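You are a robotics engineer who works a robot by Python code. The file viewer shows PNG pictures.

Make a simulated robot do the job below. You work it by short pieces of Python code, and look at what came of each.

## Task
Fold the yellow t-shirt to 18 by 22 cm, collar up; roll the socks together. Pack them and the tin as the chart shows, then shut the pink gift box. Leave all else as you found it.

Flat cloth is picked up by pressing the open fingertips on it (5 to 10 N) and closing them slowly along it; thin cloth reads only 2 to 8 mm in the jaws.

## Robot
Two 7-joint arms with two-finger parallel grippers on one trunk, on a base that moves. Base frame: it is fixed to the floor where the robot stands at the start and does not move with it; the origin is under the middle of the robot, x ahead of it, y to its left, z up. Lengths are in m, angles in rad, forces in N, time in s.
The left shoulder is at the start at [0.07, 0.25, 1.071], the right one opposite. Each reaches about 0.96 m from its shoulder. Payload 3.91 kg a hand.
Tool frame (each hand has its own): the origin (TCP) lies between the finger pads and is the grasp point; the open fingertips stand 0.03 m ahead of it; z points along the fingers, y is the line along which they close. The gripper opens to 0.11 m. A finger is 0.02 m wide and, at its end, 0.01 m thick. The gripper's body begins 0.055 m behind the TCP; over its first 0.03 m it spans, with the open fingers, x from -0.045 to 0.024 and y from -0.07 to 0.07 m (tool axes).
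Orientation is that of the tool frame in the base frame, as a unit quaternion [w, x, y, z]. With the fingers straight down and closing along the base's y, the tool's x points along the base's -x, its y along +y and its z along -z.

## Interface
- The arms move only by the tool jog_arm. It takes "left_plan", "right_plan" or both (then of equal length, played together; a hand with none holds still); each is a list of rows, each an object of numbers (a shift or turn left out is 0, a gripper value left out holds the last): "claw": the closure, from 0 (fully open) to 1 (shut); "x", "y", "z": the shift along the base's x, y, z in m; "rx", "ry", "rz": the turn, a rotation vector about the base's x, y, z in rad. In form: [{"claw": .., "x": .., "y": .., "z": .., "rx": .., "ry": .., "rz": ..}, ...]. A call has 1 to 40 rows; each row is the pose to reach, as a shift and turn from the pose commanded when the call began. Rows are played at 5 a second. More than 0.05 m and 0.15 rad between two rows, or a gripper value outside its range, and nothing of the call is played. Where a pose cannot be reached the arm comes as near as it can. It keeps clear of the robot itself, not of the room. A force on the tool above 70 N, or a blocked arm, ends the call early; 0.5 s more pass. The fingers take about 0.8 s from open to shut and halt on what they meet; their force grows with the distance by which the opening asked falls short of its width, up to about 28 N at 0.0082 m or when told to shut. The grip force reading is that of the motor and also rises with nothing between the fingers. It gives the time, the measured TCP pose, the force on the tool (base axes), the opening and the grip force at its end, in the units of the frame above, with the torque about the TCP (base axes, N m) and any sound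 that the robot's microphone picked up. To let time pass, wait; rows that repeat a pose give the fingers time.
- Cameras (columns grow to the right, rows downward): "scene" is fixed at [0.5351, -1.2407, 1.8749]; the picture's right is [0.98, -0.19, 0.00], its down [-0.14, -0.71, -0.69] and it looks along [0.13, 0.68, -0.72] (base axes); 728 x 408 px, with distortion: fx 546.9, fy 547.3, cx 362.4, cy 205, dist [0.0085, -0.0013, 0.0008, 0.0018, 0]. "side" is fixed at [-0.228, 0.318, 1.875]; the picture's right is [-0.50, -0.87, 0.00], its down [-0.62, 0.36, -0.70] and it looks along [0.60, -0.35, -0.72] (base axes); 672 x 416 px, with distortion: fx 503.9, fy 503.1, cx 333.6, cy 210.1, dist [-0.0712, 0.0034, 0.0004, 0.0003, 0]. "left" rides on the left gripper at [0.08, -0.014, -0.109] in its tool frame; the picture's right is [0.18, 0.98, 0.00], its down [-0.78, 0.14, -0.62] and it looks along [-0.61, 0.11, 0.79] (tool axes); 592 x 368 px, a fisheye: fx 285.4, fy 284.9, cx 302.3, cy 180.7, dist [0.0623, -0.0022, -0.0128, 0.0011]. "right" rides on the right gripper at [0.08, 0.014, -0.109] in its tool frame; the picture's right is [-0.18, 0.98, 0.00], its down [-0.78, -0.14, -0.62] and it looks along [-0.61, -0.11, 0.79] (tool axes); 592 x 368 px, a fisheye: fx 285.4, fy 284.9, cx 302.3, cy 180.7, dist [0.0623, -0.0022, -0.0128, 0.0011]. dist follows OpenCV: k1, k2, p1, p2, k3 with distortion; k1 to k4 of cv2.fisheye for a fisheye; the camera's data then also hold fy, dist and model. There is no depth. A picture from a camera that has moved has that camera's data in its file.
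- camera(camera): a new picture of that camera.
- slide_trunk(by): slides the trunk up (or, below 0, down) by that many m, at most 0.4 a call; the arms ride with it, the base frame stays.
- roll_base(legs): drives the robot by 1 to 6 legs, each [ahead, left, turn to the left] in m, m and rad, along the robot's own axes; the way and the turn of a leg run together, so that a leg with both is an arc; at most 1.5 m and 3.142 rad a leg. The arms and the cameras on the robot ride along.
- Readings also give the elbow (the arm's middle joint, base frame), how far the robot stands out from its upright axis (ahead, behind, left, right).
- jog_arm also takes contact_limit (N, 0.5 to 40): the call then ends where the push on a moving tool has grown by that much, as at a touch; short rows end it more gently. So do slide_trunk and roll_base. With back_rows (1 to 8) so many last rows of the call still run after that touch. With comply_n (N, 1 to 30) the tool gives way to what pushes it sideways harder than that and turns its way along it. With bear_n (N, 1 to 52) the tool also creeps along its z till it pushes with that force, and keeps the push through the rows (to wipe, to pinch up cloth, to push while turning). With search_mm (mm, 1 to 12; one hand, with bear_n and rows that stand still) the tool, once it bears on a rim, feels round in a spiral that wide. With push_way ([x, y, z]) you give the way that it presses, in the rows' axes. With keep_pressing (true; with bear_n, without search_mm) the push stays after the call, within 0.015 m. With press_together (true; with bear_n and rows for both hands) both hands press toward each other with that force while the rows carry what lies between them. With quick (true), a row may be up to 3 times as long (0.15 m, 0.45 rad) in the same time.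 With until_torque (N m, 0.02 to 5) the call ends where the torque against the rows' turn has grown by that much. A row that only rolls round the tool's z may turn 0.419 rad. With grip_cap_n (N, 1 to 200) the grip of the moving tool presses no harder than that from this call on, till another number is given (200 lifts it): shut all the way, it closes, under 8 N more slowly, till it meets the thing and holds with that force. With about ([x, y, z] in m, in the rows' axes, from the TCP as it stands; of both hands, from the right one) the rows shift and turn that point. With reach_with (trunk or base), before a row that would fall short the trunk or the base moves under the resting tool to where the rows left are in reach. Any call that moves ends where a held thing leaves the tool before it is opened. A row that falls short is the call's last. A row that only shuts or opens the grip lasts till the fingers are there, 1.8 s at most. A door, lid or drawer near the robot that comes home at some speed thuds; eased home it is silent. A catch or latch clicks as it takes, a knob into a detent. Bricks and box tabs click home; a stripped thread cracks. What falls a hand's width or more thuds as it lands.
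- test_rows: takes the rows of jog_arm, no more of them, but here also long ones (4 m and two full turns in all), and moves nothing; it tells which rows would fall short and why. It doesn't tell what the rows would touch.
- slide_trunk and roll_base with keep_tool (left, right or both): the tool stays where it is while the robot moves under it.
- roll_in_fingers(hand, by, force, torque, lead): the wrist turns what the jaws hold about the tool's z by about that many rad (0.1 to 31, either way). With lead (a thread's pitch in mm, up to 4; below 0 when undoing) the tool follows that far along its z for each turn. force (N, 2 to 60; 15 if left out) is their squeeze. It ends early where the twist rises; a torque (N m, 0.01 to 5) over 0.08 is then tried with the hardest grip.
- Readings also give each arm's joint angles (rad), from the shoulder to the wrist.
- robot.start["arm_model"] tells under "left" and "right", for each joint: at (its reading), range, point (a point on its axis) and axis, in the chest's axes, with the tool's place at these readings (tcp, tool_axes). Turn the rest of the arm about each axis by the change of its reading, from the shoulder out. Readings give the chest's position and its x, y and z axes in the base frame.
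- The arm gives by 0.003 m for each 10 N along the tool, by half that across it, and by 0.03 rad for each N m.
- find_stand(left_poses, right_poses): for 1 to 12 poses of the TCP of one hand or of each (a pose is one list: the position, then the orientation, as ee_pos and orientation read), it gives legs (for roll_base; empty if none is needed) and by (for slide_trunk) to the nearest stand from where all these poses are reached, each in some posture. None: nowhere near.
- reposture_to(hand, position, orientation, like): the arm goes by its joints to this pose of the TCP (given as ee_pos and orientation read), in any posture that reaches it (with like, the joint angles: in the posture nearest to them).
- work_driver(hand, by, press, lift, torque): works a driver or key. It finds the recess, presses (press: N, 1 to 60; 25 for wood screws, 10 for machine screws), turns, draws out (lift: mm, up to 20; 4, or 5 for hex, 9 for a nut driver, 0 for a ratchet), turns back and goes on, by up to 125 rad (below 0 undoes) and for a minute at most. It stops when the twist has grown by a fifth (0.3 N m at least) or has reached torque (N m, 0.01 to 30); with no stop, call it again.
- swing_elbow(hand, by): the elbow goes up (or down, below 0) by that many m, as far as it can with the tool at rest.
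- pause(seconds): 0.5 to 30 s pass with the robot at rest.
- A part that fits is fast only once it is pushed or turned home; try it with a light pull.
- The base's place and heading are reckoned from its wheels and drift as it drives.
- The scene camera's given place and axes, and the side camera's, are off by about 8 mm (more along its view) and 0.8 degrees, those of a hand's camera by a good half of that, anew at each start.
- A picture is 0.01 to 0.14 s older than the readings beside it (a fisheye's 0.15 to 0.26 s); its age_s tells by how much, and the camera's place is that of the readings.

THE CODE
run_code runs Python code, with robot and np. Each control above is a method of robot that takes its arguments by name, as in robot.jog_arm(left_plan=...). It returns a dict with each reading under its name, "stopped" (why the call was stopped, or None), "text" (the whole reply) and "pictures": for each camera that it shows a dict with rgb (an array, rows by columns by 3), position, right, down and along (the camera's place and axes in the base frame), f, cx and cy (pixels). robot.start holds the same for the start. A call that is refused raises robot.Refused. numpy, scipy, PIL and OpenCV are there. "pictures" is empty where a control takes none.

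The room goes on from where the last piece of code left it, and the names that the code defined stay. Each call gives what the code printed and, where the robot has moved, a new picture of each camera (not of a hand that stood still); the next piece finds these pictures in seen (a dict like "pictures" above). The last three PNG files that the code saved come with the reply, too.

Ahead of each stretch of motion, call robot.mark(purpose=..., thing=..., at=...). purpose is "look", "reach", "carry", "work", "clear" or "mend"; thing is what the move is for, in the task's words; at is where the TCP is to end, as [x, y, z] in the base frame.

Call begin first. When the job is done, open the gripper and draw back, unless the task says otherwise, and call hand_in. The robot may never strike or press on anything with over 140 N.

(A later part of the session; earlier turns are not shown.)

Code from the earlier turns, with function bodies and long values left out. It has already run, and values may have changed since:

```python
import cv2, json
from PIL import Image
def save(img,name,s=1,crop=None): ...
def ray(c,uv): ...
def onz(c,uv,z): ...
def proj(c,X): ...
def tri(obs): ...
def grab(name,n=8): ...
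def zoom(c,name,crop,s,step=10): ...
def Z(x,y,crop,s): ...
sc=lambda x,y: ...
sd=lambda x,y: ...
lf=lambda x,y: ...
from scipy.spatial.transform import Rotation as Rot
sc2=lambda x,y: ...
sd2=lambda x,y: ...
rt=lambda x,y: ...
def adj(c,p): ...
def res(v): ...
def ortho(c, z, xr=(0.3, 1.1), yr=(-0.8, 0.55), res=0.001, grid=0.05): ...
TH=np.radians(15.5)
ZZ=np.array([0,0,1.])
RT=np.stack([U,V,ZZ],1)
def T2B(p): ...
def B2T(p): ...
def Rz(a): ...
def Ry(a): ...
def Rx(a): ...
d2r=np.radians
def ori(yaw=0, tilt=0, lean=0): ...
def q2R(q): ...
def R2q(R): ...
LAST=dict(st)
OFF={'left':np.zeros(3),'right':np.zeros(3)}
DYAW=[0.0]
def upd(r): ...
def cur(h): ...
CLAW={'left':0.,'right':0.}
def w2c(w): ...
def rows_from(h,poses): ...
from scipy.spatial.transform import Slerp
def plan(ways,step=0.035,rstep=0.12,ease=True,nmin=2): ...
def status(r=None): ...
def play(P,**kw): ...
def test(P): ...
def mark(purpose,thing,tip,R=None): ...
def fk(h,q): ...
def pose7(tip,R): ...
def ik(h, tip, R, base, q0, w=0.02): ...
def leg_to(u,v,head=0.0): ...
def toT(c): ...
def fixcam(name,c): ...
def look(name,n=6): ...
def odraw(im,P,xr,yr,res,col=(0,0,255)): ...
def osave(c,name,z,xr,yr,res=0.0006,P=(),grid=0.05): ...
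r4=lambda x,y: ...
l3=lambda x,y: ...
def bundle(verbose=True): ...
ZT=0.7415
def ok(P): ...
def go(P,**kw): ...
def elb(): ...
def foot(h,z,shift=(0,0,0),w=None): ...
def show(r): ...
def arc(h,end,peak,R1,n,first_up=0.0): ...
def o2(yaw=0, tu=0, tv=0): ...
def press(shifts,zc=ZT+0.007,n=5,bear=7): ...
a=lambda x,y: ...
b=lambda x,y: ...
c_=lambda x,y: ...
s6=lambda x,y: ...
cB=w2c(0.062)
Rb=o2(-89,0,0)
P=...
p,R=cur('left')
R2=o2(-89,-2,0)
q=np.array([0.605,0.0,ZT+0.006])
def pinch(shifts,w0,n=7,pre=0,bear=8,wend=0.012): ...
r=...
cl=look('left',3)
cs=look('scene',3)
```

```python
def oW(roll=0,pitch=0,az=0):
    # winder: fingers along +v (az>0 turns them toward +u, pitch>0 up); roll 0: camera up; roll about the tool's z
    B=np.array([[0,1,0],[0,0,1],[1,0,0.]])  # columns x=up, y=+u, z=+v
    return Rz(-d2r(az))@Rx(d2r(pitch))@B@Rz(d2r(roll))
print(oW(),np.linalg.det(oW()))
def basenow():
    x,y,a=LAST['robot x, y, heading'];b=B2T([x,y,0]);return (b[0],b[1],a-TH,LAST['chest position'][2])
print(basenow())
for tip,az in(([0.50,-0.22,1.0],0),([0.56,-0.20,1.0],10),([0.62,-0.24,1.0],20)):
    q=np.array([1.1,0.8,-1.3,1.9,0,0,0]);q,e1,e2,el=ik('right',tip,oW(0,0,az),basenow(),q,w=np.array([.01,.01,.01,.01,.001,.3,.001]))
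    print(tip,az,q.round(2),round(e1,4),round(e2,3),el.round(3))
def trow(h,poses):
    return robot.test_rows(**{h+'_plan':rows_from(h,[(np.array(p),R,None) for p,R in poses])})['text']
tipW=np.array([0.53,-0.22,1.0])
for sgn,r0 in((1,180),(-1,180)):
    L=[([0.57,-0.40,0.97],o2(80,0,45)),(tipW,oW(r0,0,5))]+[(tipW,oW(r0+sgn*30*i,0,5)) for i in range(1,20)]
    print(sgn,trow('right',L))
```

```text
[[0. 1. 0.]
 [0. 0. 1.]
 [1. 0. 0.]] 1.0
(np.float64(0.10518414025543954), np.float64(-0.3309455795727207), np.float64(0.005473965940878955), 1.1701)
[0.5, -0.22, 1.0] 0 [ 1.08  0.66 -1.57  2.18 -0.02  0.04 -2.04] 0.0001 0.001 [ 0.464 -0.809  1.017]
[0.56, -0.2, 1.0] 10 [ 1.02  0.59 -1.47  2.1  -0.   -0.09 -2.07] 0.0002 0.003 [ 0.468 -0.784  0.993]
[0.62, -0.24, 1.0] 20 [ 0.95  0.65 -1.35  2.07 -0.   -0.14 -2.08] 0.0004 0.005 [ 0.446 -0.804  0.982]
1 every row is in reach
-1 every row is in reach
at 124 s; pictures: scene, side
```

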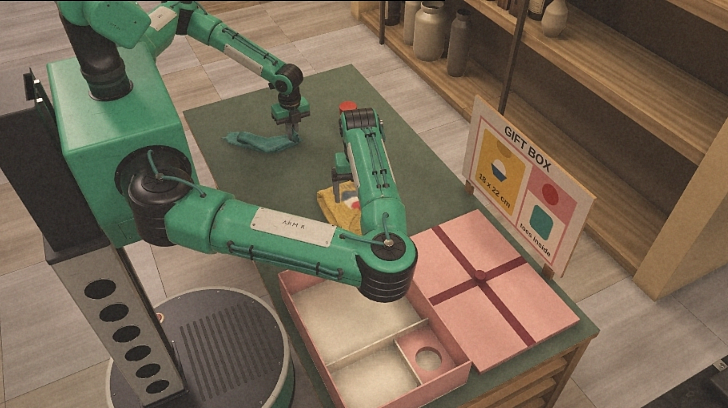

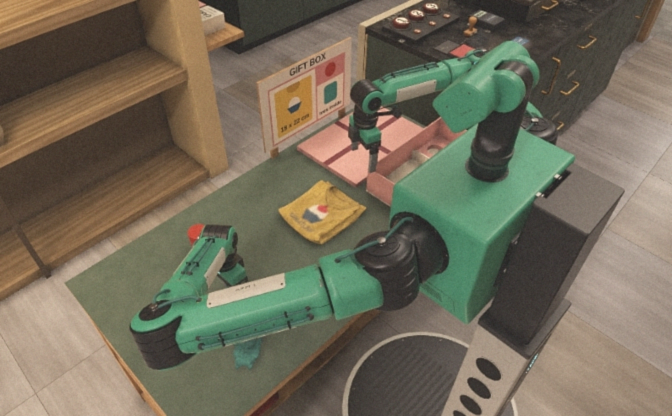

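```python
RL=o2(-95,5,-25)
P=plan({'left':[([0.59,0.005,ZT+0.07],o2(-90,0,0),1.0),([0.555,0.0,ZT+0.19],o2(-92,2,-6),1.0),([0.54,-0.08,ZT+0.35],o2(-94,4,-16),1.0),([0.535,-0.20,1.20],RL,1.0),([0.535,-0.235,1.215],RL,1.0)]},step=0.028,rstep=0.09)
mark('carry','socks',[0.535,-0.235,1.215],RL)
r=go(P);status(r);elb()
cl=look('left');cs=look('scene');cd=look('side')
zoom(cl,'a.png',(0,0,592,260),2.5,20);zoom(cs,'b.png',(220,0,400,200),5);zoom(cd,'c.png',(200,100,400,300),5)
```

```text
> left joints allow a turn about the tool's z of: [2.793, -4.014]
left tip [ 0.5343 -0.2341  1.2109] z [ 0.08 -0.42 -0.9 ] y [ 0.99 -0.09  0.12] w 0.007 F [0.1, 0.1, -0.1] g 5.7 q [ 1.96  0.82 -1.3   2.1   2.1  -1.45 -0.28]
right tip [ 0.6002 -0.4994  0.9198] z [-0. -0. -1.] y [-0.94  0.34 -0.  ] w 0.0996 F [0.6, 0.1, 0.0] g 0.0 q [ 1.44  0.77 -1.5   2.06  1.48 -1.6   0.06]
elbows [0.4386 0.2001 1.284 ] [ 0.4734 -0.8454  1.1338] chest z 1.1708
at 130 s; pictures: scene, left, side, a.png, b.png, c.png
```

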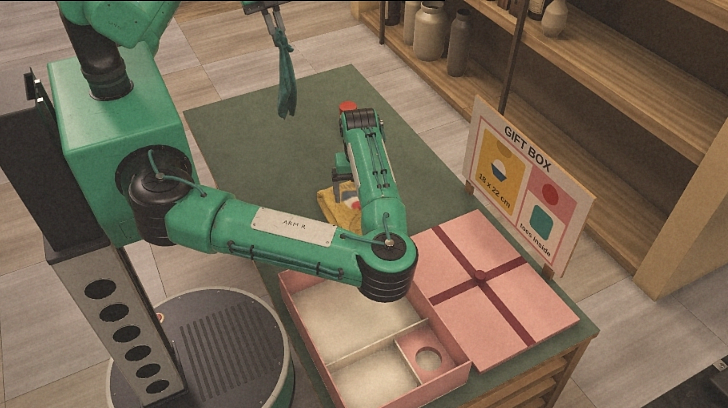

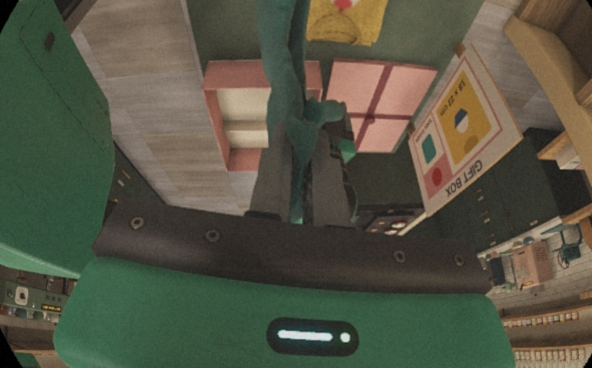

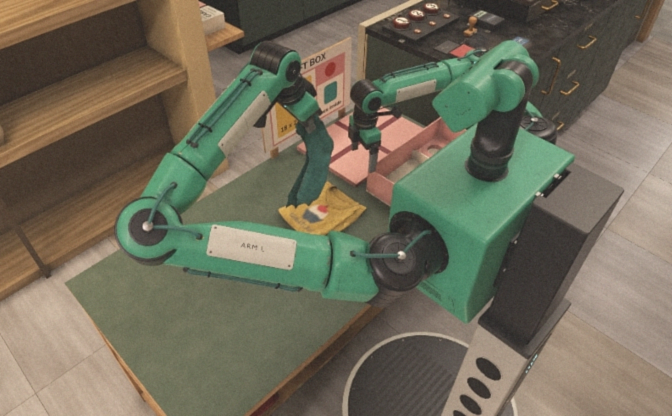

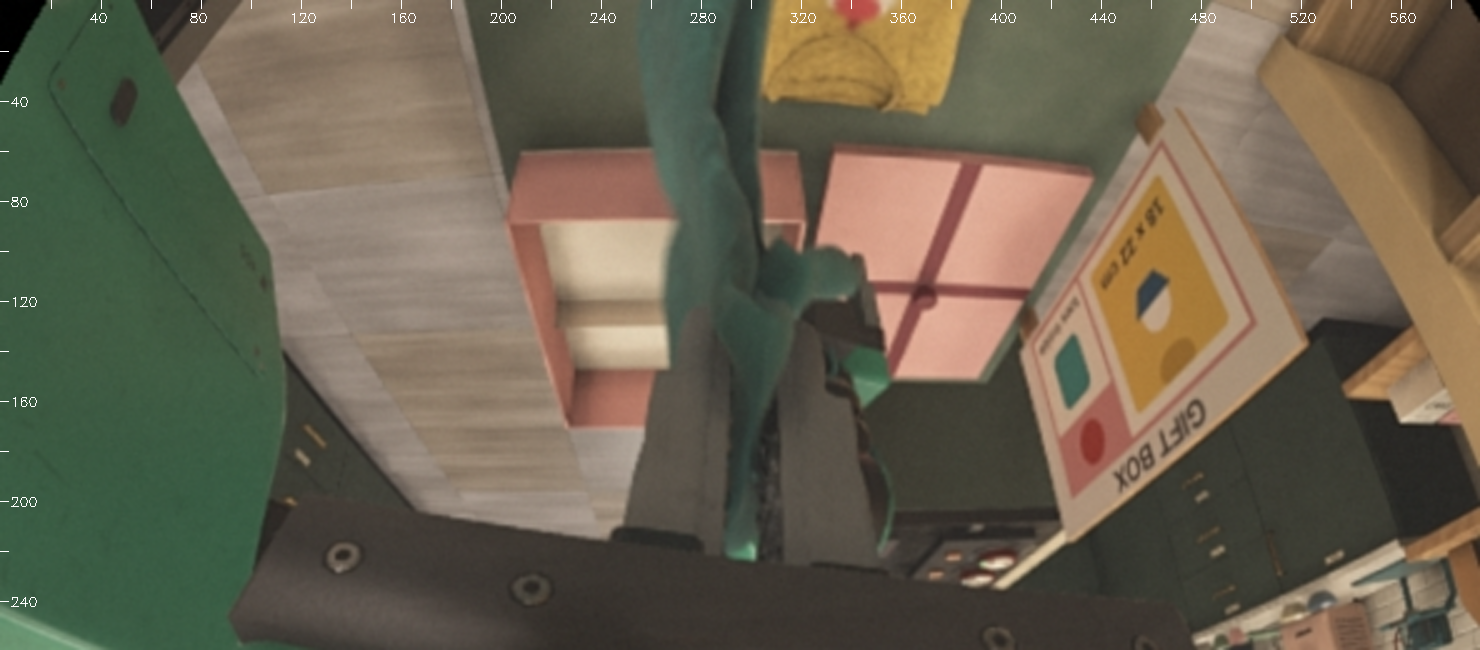

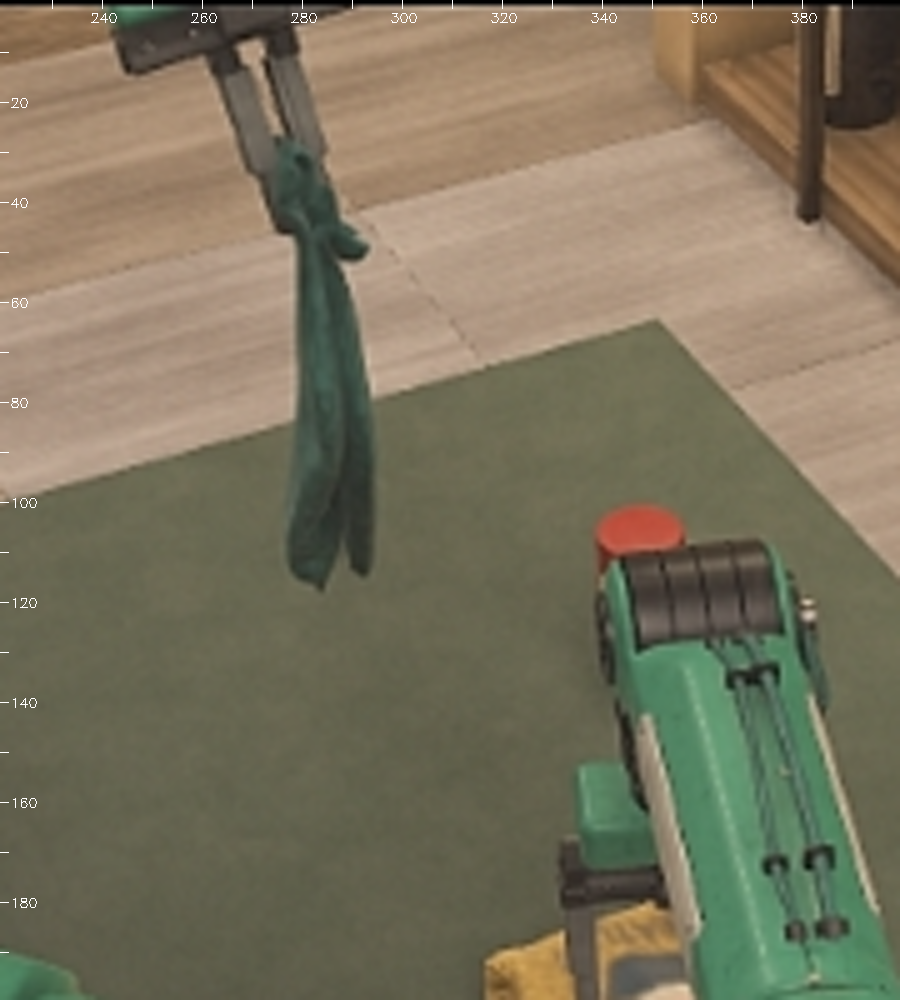

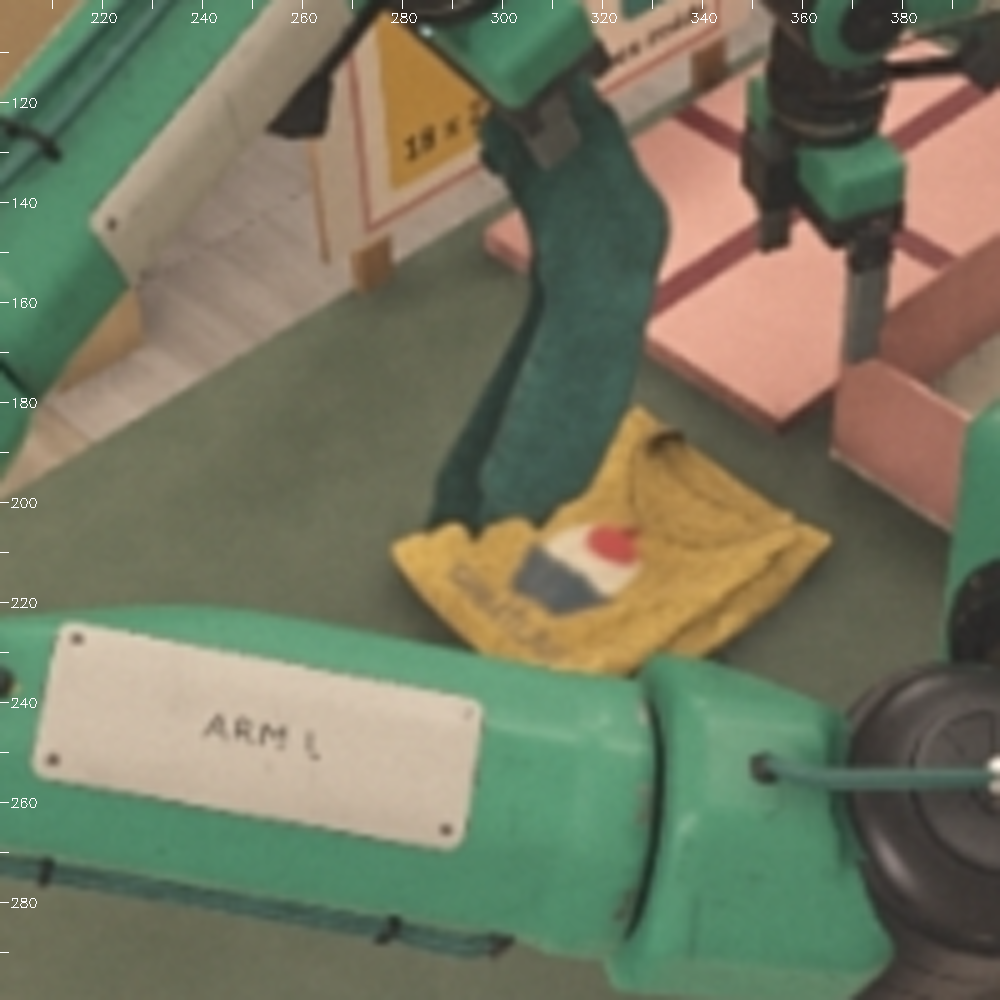

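```python
s5=lambda x,y:Z(x,y,(220,0),5);d5=lambda x,y:Z(x,y,(200,100),5)
print('B outer toe',tri([(cs,s5(321,590)),(cd,d5(537,527))]))
print('B inner toe',tri([(cs,s5(300,560)),(cd,d5(472,538))]))
print('A outer toe',tri([(cs,s5(364,576)),(cd,d5(490,515))]))
print('A inner toe',tri([(cs,s5(372,545)),(cd,d5(428,525))]))
print('heel',tri([(cs,s5(325,400)),(cd,d5(668,235))]))
def vplane(c,p0,az,name,sr=(-0.2,0.15),zr=(0.9,1.3),res=0.0005,P=()):
    d=np.array([np.sin(d2r(az)),np.cos(d2r(az)),0]);ss=np.arange(sr[1],sr[0],-res);zs=np.arange(zr[1],zr[0],-res)
    Zg,S=np.meshgrid(zs,ss,indexing='ij');X=np.array([p0[0],p0[1],0])+S[...,None]*d+Zg[...,None]*ZZ
    u=proj(c,X.reshape(-1,3)).reshape(*S.shape,2).astype(np.float32);im=cv2.remap(c['rgb'],u[...,0],u[...,1],cv2.INTER_CUBIC);ov=im.copy()
    for z in np.arange(np.ceil(zr[0]/.02)*.02,zr[1],.02):
        r_=int((zr[1]-z)/res);cv2.line(ov,(0,r_),(im.shape[1],r_),(255,255,255),1)
        for I in(im,ov):cv2.putText(I,'%.2f'%z,(2,r_-2),0,.4,(255,255,255),1)
    for s_ in np.arange(np.ceil(sr[0]/.02)*.02,sr[1],.02):
        q_=int((sr[1]-s_)/res);cv2.line(ov,(q_,0),(q_,im.shape[0]),(255,255,255),1)
        for I in(im,ov):cv2.putText(I,'%.2f'%s_,(q_+1,12),0,.35,(255,255,255),1)
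    Image.fromarray((.75*im+.25*ov).astype(np.uint8)).save(name)
vplane(cd,(0.525,-0.234),5,'a.png')
zoom(cs,'b.png',(255,20,315,130),9);zoom(cd,'c.png',(270,110,350,220),9)
```

```text
B outer toe (array([ 0.5264, -0.2105,  0.9928]), array([0., 0.]))
B inner toe (array([ 0.532 , -0.1794,  0.9962]), array([0.0072, 0.0072]))
A outer toe (array([ 0.553 , -0.2031,  0.9876]), array([0., 0.]))
A inner toe (array([ 0.569 , -0.177 ,  0.9865]), array([0.0013, 0.0013]))
heel (array([ 0.5138, -0.2826,  1.1491]), array([0.0064, 0.0064]))
at 130 s; pictures: a.png, b.png, c.png
```

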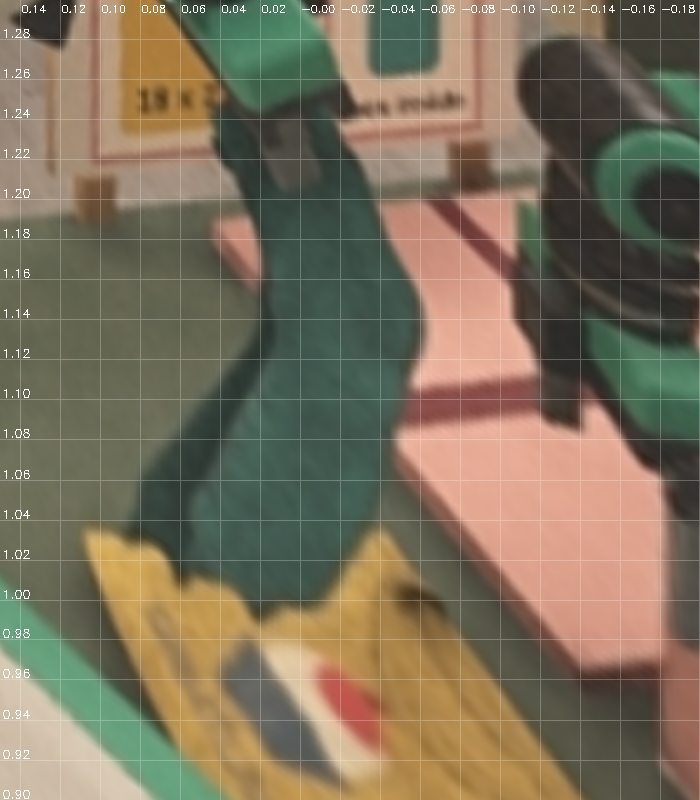

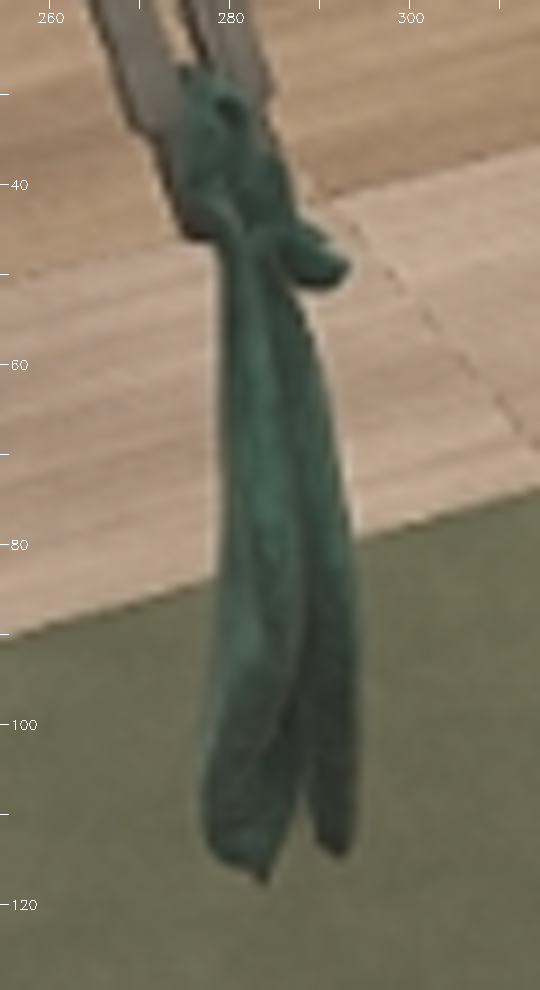

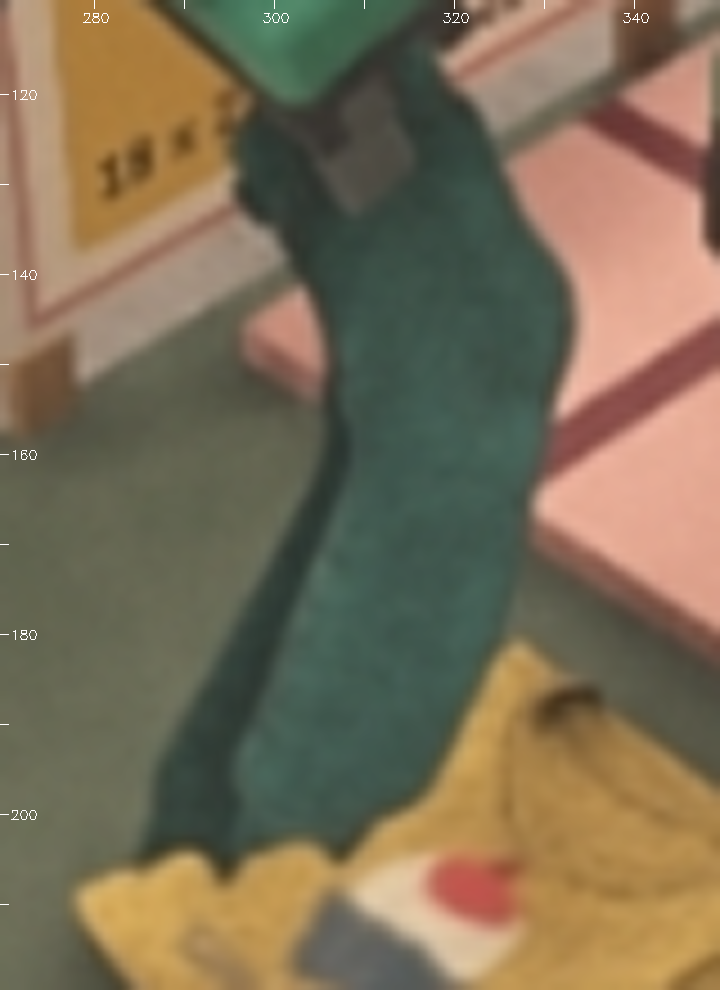

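```python
base=basenow()
pre=np.array([0.524,-0.285,0.995]);Rpre=oW(0,6,10)
q1,e1,e2,el=ik('right',pre,Rpre,base,np.array([1.1,0.75,-1.5,2.2,2.1,0,2.1]),w=np.array([.01,.01,.01,.01,.02,.05,.02]))
print(q1,e1,e2,el)
gW=np.array([0.541,-0.188,1.022])
for pit in(0,8,15):
    q2,e1,e2,el=ik('right',gW,oW(0,pit,10),base,q1,w=np.array([.01,.01,.01,.01,.02,.05,.02]));print(pit,q2,e1,e2,el)
q0=np.array(LAST['right_joint angles']);Rb_=Rz(base[2]);o=np.array([base[0]+.003,base[1],base[3]])
for t in np.linspace(0,1,9):
    p,R,J=fk('right',q0+(q1-q0)*t);print(round(t,2),'tip',(Rb_@(p+.03*R[:,2])+o).round(3),'cam',(Rb_@(p+R@[.08,.014,-.109])+o).round(3),'elbow',(Rb_@J[3]+o).round(3))
```

```text
[ 0.5988  0.7698 -1.1169  2.2271  2.1626 -0.1536  1.8753] 2.7243587446775625e-05 0.0003067596235138291 [ 0.3517 -0.8444  0.9297]
0 [ 0.5987  0.4188 -0.9923  2.1582  1.0501 -0.4663  2.9372] 6.173416881225541e-05 0.0007793720401523033 [ 0.3939 -0.7262  0.8711]
8 [ 0.9121  0.5457 -1.4053  2.1168  2.3111  0.1005  1.8145] 3.139795694042623e-05 0.00039523811677966554 [ 0.4555 -0.7691  0.9597]
15 [ 0.5963  0.4546 -1.118   2.0702  2.0924 -0.1052  1.8463] 5.898202001314485e-06 7.114099317873466e-05 [ 0.3886 -0.7383  0.8734]
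0.0 tip [ 0.601 -0.494  0.924] cam [ 0.56  -0.564  1.062] elbow [ 0.476 -0.843  1.136]
0.12 tip [ 0.568 -0.442  0.904] cam [ 0.526 -0.532  1.03 ] elbow [ 0.471 -0.843  1.105]
0.25 tip [ 0.537 -0.393  0.9  ] cam [ 0.494 -0.498  1.015] elbow [ 0.463 -0.843  1.076]
0.38 tip [ 0.511 -0.351  0.908] cam [ 0.468 -0.464  1.014] elbow [ 0.451 -0.843  1.047]
0.5 tip [ 0.494 -0.318  0.925] cam [ 0.453 -0.436  1.026] elbow [ 0.437 -0.843  1.02 ]
0.62 tip [ 0.487 -0.294  0.947] cam [ 0.452 -0.417  1.044] elbow [ 0.42  -0.843  0.994]
0.75 tip [ 0.491 -0.28   0.969] cam [ 0.464 -0.41   1.06 ] elbow [ 0.401 -0.844  0.971]
0.88 tip [ 0.504 -0.277  0.987] cam [ 0.487 -0.416  1.067] elbow [ 0.379 -0.844  0.949]
1.0 tip [ 0.524 -0.285  0.995] cam [ 0.512 -0.432  1.06 ] elbow [ 0.355 -0.844  0.93 ]
at 130 s; pictures: none, as the robot has not moved
```

```python
pre=np.array([0.521,-0.30,1.055]);Rpre=oW(0,6,10)
q1,e1,e2,el=ik('right',pre,Rpre,base,np.array([1.1,0.8,-1.5,2.25,2.3,0.1,1.8]),w=np.array([.03,.01,.03,.01,.05,.02,.02]))
print(q1,e1,e2,el)
def told(h,tip,R):
    return [float(x) for x in T2B(np.array(tip)-.03*R[:,2]+OFF[h])],R2q(RT@Rz(DYAW[0])@R)
if el[2]>0.98 and e1<0.002:
    pos,qq=told('right',pre,Rpre)
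    mark('reach','socks',pre,Rpre)
    r=upd(robot.reposture_to(hand='right',position=pos,orientation=qq,like=[float(x) for x in q1]));print(r['text']);status(r);elb()
    cr=look('right');zoom(cr,'a.png',(0,0,592,368),2.2,20)
```

```text
[ 0.8547  0.8698 -1.2507  2.3267  2.3302 -0.0392  1.8943] 2.966377177380543e-05 0.00032746541037918266 [ 0.3852 -0.8721  0.9984]
time_s: 134.1
left_ee_pos: [0.5733, -0.0688, 1.2383]
left_orientation: [0.2, 0.633, 0.742, -0.088]
left_contact_force: [0.0, -0.2, 0.1]
left_torque: [0.04, 0.01, 0.01]
left_width: 0.007
left_gripper_force: 5.8
left_joint angles: [1.957, 0.822, -1.297, 2.094, 2.094, -1.454, -0.284]
left_elbow: [0.3692, 0.31, 1.284]
right_ee_pos: [0.5872, -0.1765, 1.0517]
right_orientation: [0.552, -0.449, -0.495, -0.499]
right_contact_force: [0.7, 0.5, 0.3]
right_torque: [-0.06, 0.0, 0.12]
right_width: 0.0996
right_gripper_force: 0.0
right_joint angles: [1.063, 0.885, -1.477, 2.323, 1.346, 0.112, 2.927]
right_elbow: [0.6301, -0.7351, 1.0421]
trunk travel left (down, up): [-0.606, 0.334]
robot x, y, heading: [0.1898, -0.2908, 0.276]
stands out: [0.48, 0.29, 0.61, 0.62]
chest position: [0.193, -0.2887, 1.1711]
chest axes: [[0.9638, 0.2667, -0.0033], [-0.2667, 0.9638, 0.0], [0.0031, 0.0009, 1.0]]
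left tip [ 0.5343 -0.2341  1.2112] z [ 0.08 -0.42 -0.9 ] y [ 0.99 -0.09  0.12] w 0.007 F [0.0, -0.2, 0.1] g 5.8 q [ 1.96  0.82 -1.3   2.09  2.09 -1.45 -0.28]
right tip [ 0.5218 -0.3006  1.0549] z [0.17 0.98 0.11] y [ 0.99 -0.17 -0.  ] w 0.0996 F [0.7, 0.5, 0.3] g 0.0 q [ 1.06  0.88 -1.48  2.32  1.35  0.11  2.93]
elbows [0.4386 0.2001 1.284 ] [ 0.4107 -0.8768  1.0421] chest z 1.1711
at 134 s; pictures: scene, right, side, a.png
```

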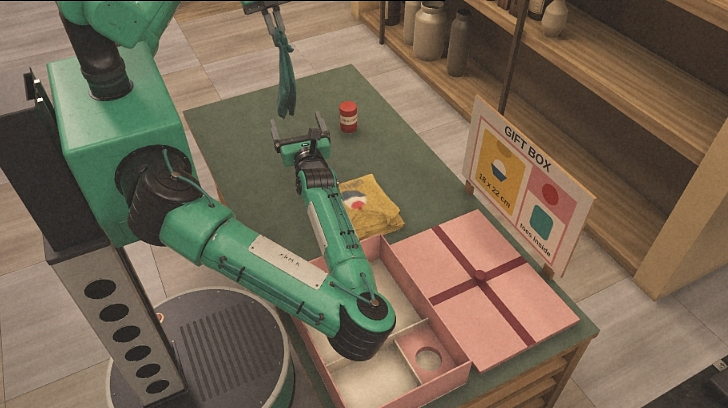

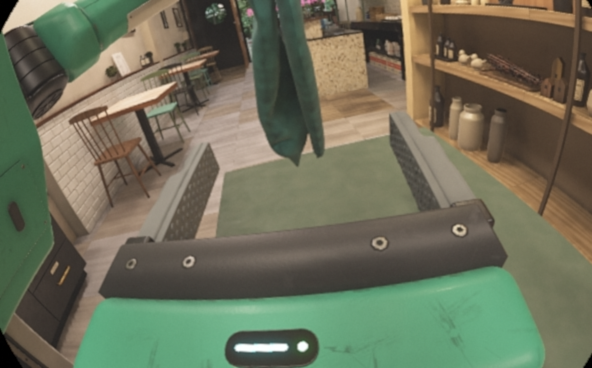

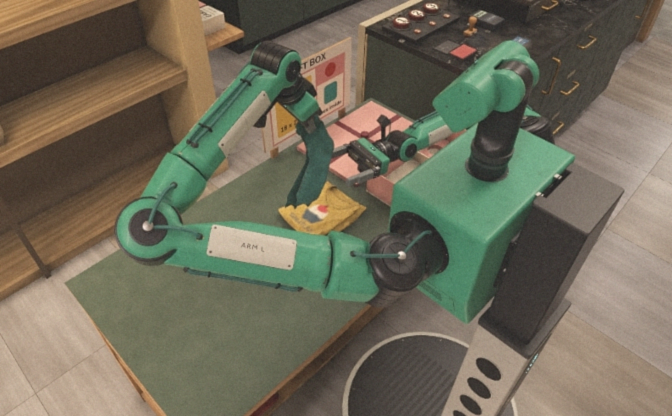

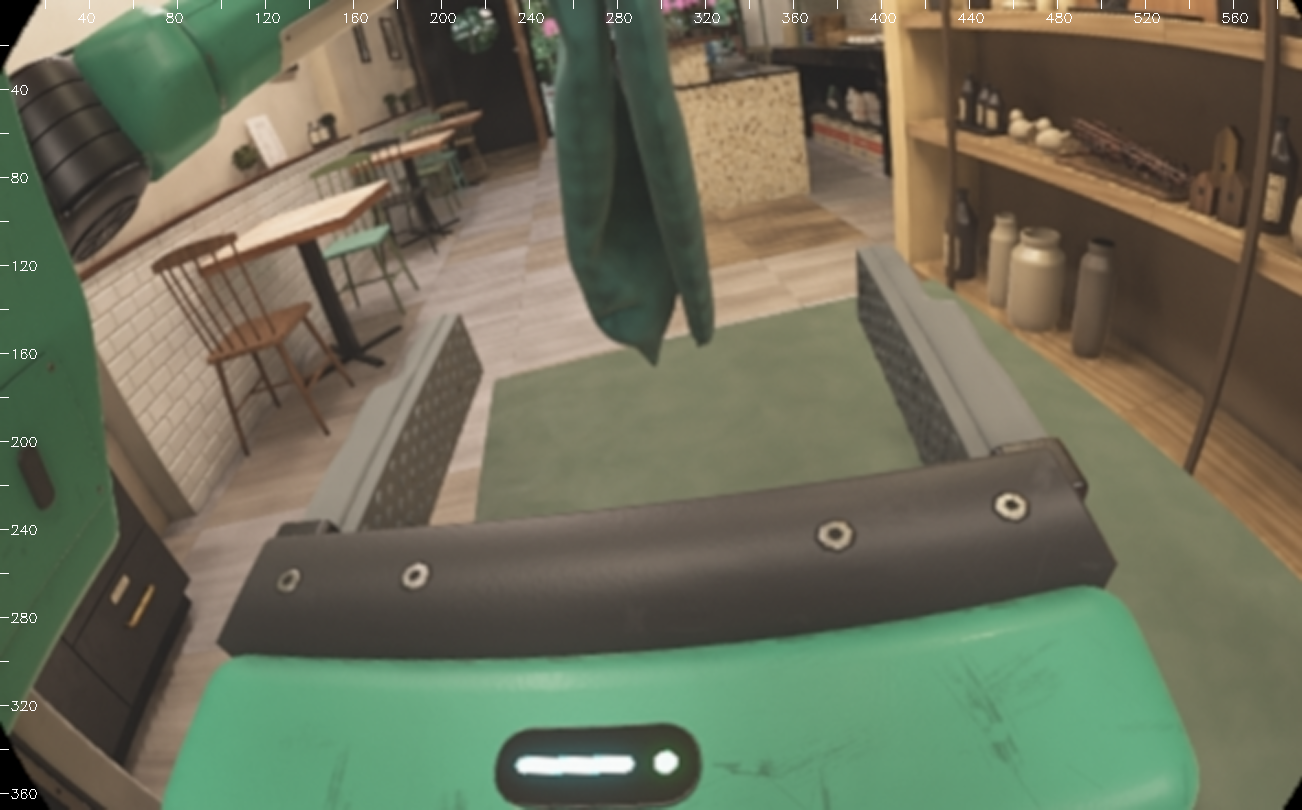

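```python
r22=lambda x,y:Z(x,y,(0,0),2.2)
print('B',tri([(cr,r22(655,366)),(cd,d5(537,527)),(cs,s5(321,590))]))
print('A',tri([(cr,r22(703,346)),(cd,d5(490,515)),(cs,s5(364,576))]))
p,R=cur('right');ax=RT@R[:,2]
def rolltest(target,ax,amax,h='right',n=20):
    d=T2B(np.array(target)-cur(h)[0]);rows=[dict(x=d[0],y=d[1],z=d[2])]
    for i in range(1,n+1):
        rv=ax*amax*i/n;rows.append(dict(x=float(d[0]),y=float(d[1]),z=float(d[2]),rx=float(rv[0]),ry=float(rv[1]),rz=float(rv[2])))
    rows[0]={k:float(v) for k,v in rows[0].items()}
    return robot.test_rows(**{h+'_plan':rows})['text']
for tg in([0.541,-0.188,1.072],[0.53,-0.25,1.07],[0.56,-0.22,1.07]):
    print(tg,rolltest(tg,ax,-10.0))
```

```text
B (array([ 0.5243, -0.211 ,  0.9925]), array([0.0039, 0.002 , 0.002 ]))
A (array([ 0.5491, -0.2025,  0.9896]), array([0.0054, 0.0022, 0.0041]))
Traceback (most recent call last):
  File "code51", line 13, in <module>
    print(tg,rolltest(tg,ax,-10.0))
             ~~~~~~~~^^^^^^^^^^^^^
  File "code51", line 11, in rolltest
    return robot.test_rows(**{h+'_plan':rows})['text']
           ~~~~~~~~~~~~~~~^^^^^^^^^^^^^^^^^^^^
Refused: -7.420338867834742 is not a number from -6.98132 to 6.98132
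at 134 s; pictures: none, as the robot has not moved
```

```python
print(ax)
am=-6.95/np.abs(ax).max();print(am)
for tg in([0.541,-0.188,1.072],[0.53,-0.25,1.07],[0.56,-0.22,1.07],[0.5218,-0.3006,1.0549]):
    print(tg,rolltest(tg,ax,am))
print('beyond',rolltest([0.541,-0.188,1.072],ax,3.0,n=10))
```

```text
[-0.0983  0.9894  0.107 ]
-7.024611803909448
[0.541, -0.188, 1.072] every row is in reach
[0.53, -0.25, 1.07] every row is in reach
[0.56, -0.22, 1.07] every row is in reach
[0.5218, -0.3006, 1.0549] every row is in reach
beyond right hand would fall short: row 7, 8, 9, 10, 11 (row 7: joint 5, 7 at its end (1 is at the shoulder); short by 0.003 m and 0.192 rad; another posture of the arm reaches the last pose; with reach_with the robot looks for a place from which the rows are in reach)
at 134 s; pictures: scene, side
```

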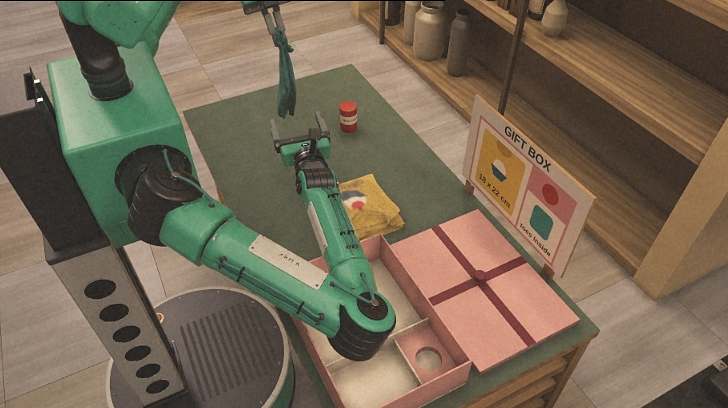

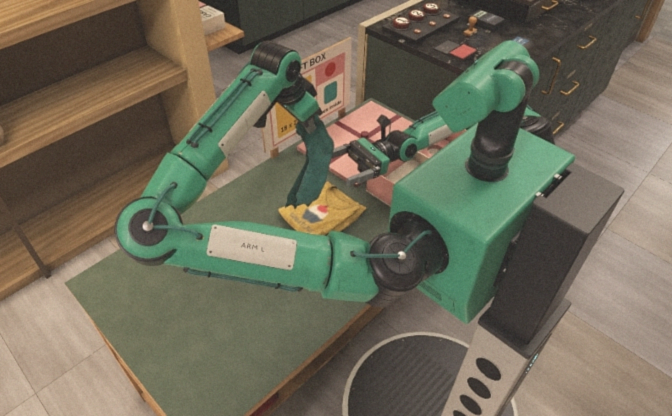

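```python
gW=np.array([0.539,-0.189,1.072]);RW=oW(0,14,10)
pl,RL=cur('left');pL=pl+[0,0,0.05]
P=plan({'left':[(pl+[0,0,0.042],RL,1.0),(pL,RL,1.0),(pL,RL,1.0)],'right':[([0.524,-0.275,1.055],oW(0,9,10),w2c(0.085)),([0.532,-0.23,1.062],RW,w2c(0.075)),(gW,RW,w2c(0.07))]},step=0.016,rstep=0.08)
mark('reach','socks',gW,RW)
r=go(P);status(r);elb()
cl=look('left');cr=look('right');cs=look('scene');cd=look('side')
zoom(cr,'a.png',(120,0,480,260),3.5);zoom(cs,'b.png',(240,0,340,150),7);vplane(cd,(0.522,-0.234),8,'c.png',zr=(0.95,1.35))
```

```text
> left joints allow a turn about the tool's z of: [2.793, -3.84]
  > right joints allow a turn about the tool's z of: [1.745, -5.76]
left tip [ 0.5345 -0.2338  1.2605] z [ 0.08 -0.42 -0.9 ] y [ 0.99 -0.08  0.13] w 0.007 F [0.3, 0.0, 0.0] g 5.9 q [ 2.02  0.78 -1.25  2.    2.16 -1.53 -0.29]
right tip [ 0.539  -0.188   1.0724] z [0.18 0.96 0.24] y [ 0.98 -0.18 -0.  ] w 0.0715 F [0.9, 0.5, 0.4] g 0.1 q [ 1.1   0.53 -1.53  2.15  1.94  0.28  2.29]
elbows [0.4402 0.1883 1.3061] [ 0.4914 -0.7659  1.011 ] chest z 1.1714
at 137 s; pictures: scene, right, left, side, a.png, b.png, c.png
```

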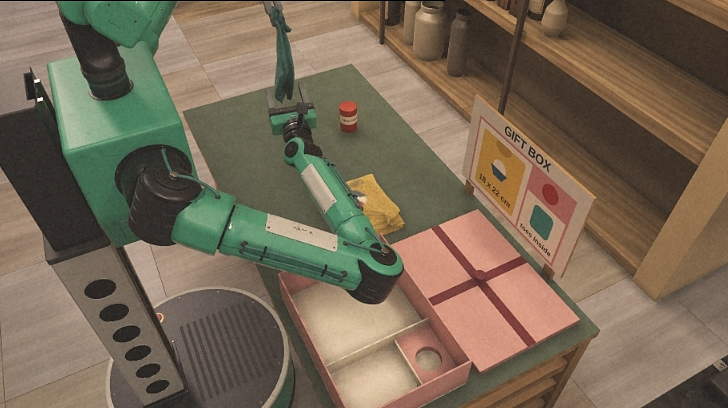

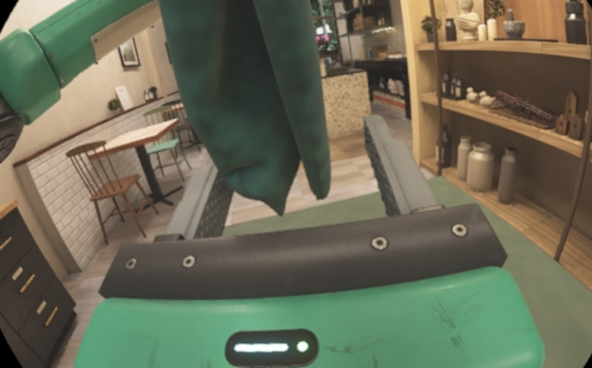

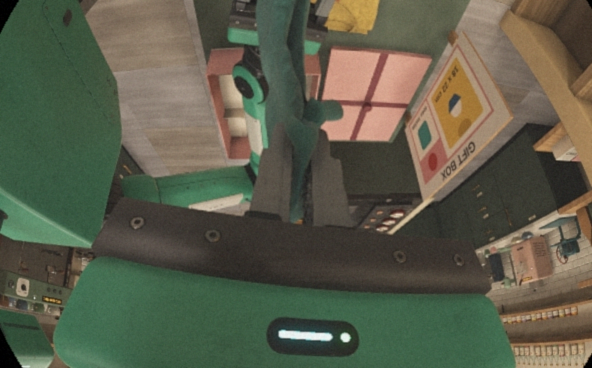

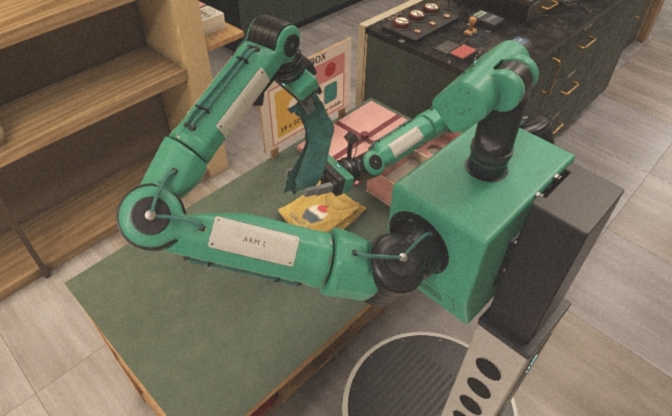

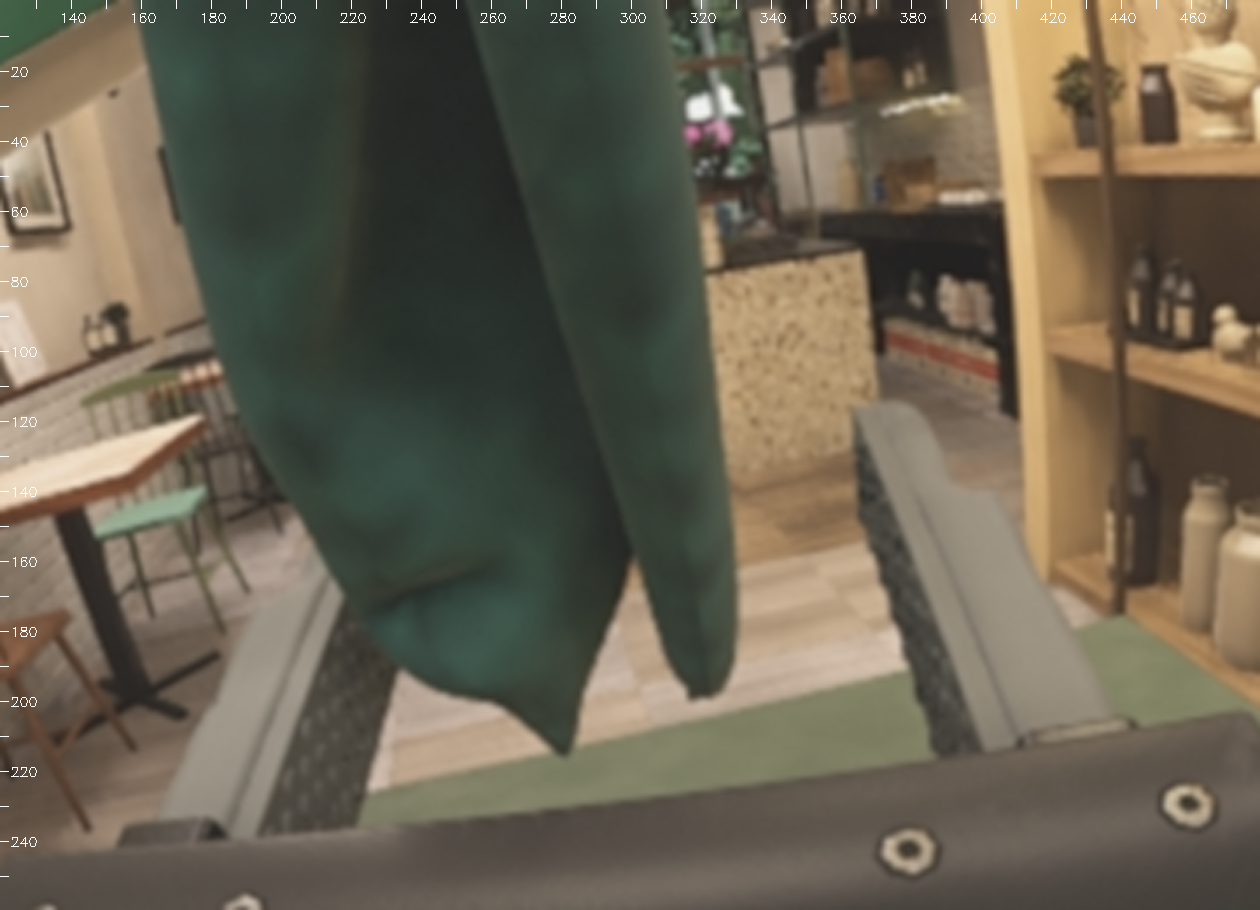

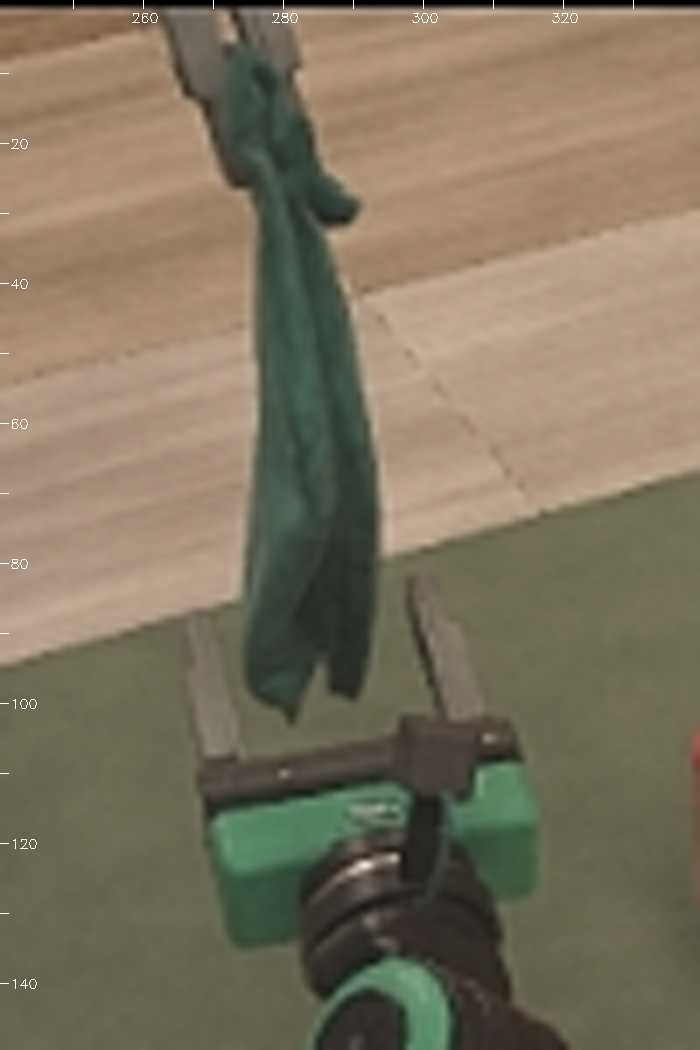

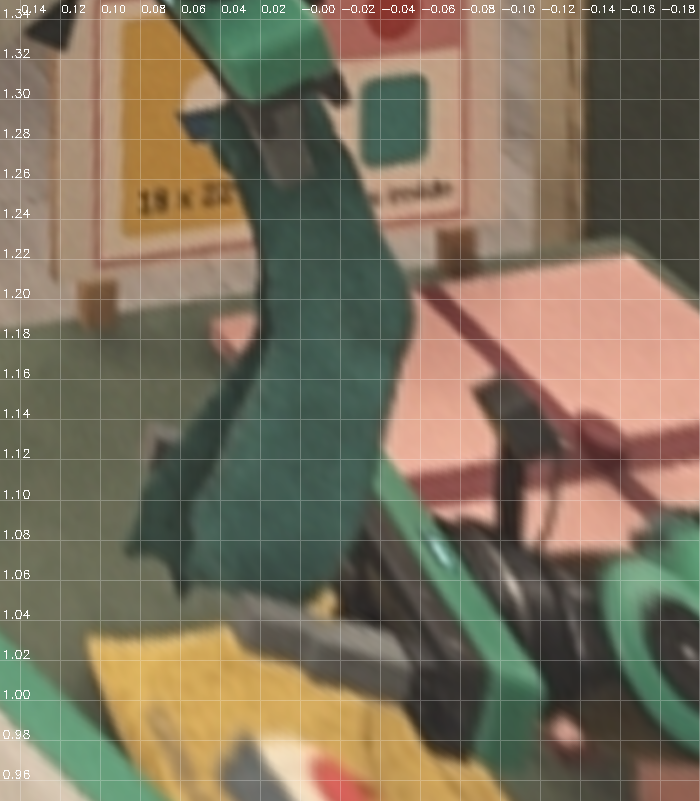

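```python
pr,RW=cur('right')
mark('work','socks',pr,RW)
r=play({'right':[(pr,RW,w2c(0.045)),(pr,RW,w2c(0.022)),(pr,RW,1.0),(pr,RW,1.0),(pr,RW,1.0)]});show(r);status(r)
AZ=10;TIPW=np.array([0.539,-0.188,1.072])
def swound(th):  # length taken up after th rad
    return 0.016*th+0.009*th**2/(4*np.pi)
def feed(thd,pitch,H,axial,lat):
    F=oW(0,pitch,AZ)  # x up, y far side, z axis
    return TIPW+F[:,0]*H+F[:,2]*axial+F[:,1]*lat
if LAST['right_width']<0.015:
    N=22;PL=[];PR=[];pl0,RL0=cur('left');RL1=o2(-99,2,-16);sl=Slerp([0,1],Rot.from_matrix([RL0,RL1]))
    F=oW(0,14,AZ);d0=F.T@(pl0-TIPW);print('start H,lat,axial',d0)
    for i in range(1,N+1):
        f=i/N;th=170*f;pit=14-9*f
        H=d0[0]+0.003*min(1,th/60)-swound(d2r(th))
        PL.append((feed(th,pit,H,d0[2]+0.004*f,d0[1]+(-0.014-d0[1])*min(1,th/120)),sl(f).as_matrix(),1.0));PR.append((TIPW,oW(-th,pit,AZ),1.0))
    r=go({'left':PL,'right':PR});status(r);elb()
cl=look('left',3);cr=look('right',3);cs=look('scene',4);cd=look('side',4)
zoom(cr,'a.png',(120,0,480,260),3.5);zoom(cs,'b.png',(240,0,340,150),7);zoom(cd,'c.png',(255,110,365,220),9)
```

```text
left tip [ 0.5344 -0.2337  1.2607] z [ 0.08 -0.42 -0.9 ] y [ 0.99 -0.08  0.13] w 0.007 F [0.0, 0.4, 0.1] g 5.4 q [ 2.02  0.78 -1.25  2.    2.16 -1.53 -0.29]
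right tip [ 0.5384 -0.1881  1.072 ] z [0.17 0.96 0.24] y [ 0.98 -0.18  0.  ] w 0.0039 F [0.5, 0.4, 0.4] g 28.4 q [ 1.09  0.53 -1.52  2.15  1.92  0.27  2.29]
start H,lat,axial [0.1941 0.0034 0.0012]
  > left joints allow a turn about the tool's z of: [2.793, -4.014]
  > right joints allow a turn about the tool's z of: [4.538, -2.967]
left tip [ 0.524  -0.193   1.2152] z [ 0.03 -0.28 -0.96] y [ 0.99 -0.15  0.08] w 0.007 F [0.1, 0.4, -0.3] g 5.5 q [ 2.    0.84 -1.3   2.07  2.15 -1.63 -0.36]
right tip [ 0.5386 -0.1882  1.0727] z [0.17 0.98 0.09] y [-0.97  0.15  0.18] w 0.0039 F [0.7, 0.6, 0.4] g 27.8 q [ 1.85  0.35 -2.22  2.19  2.03  0.78 -0.28]
elbows [0.4301 0.2044 1.292 ] [ 0.545  -0.7033  1.264 ] chest z 1.1713
at 144 s; pictures: scene, right, left, side, a.png, b.png, c.png
```

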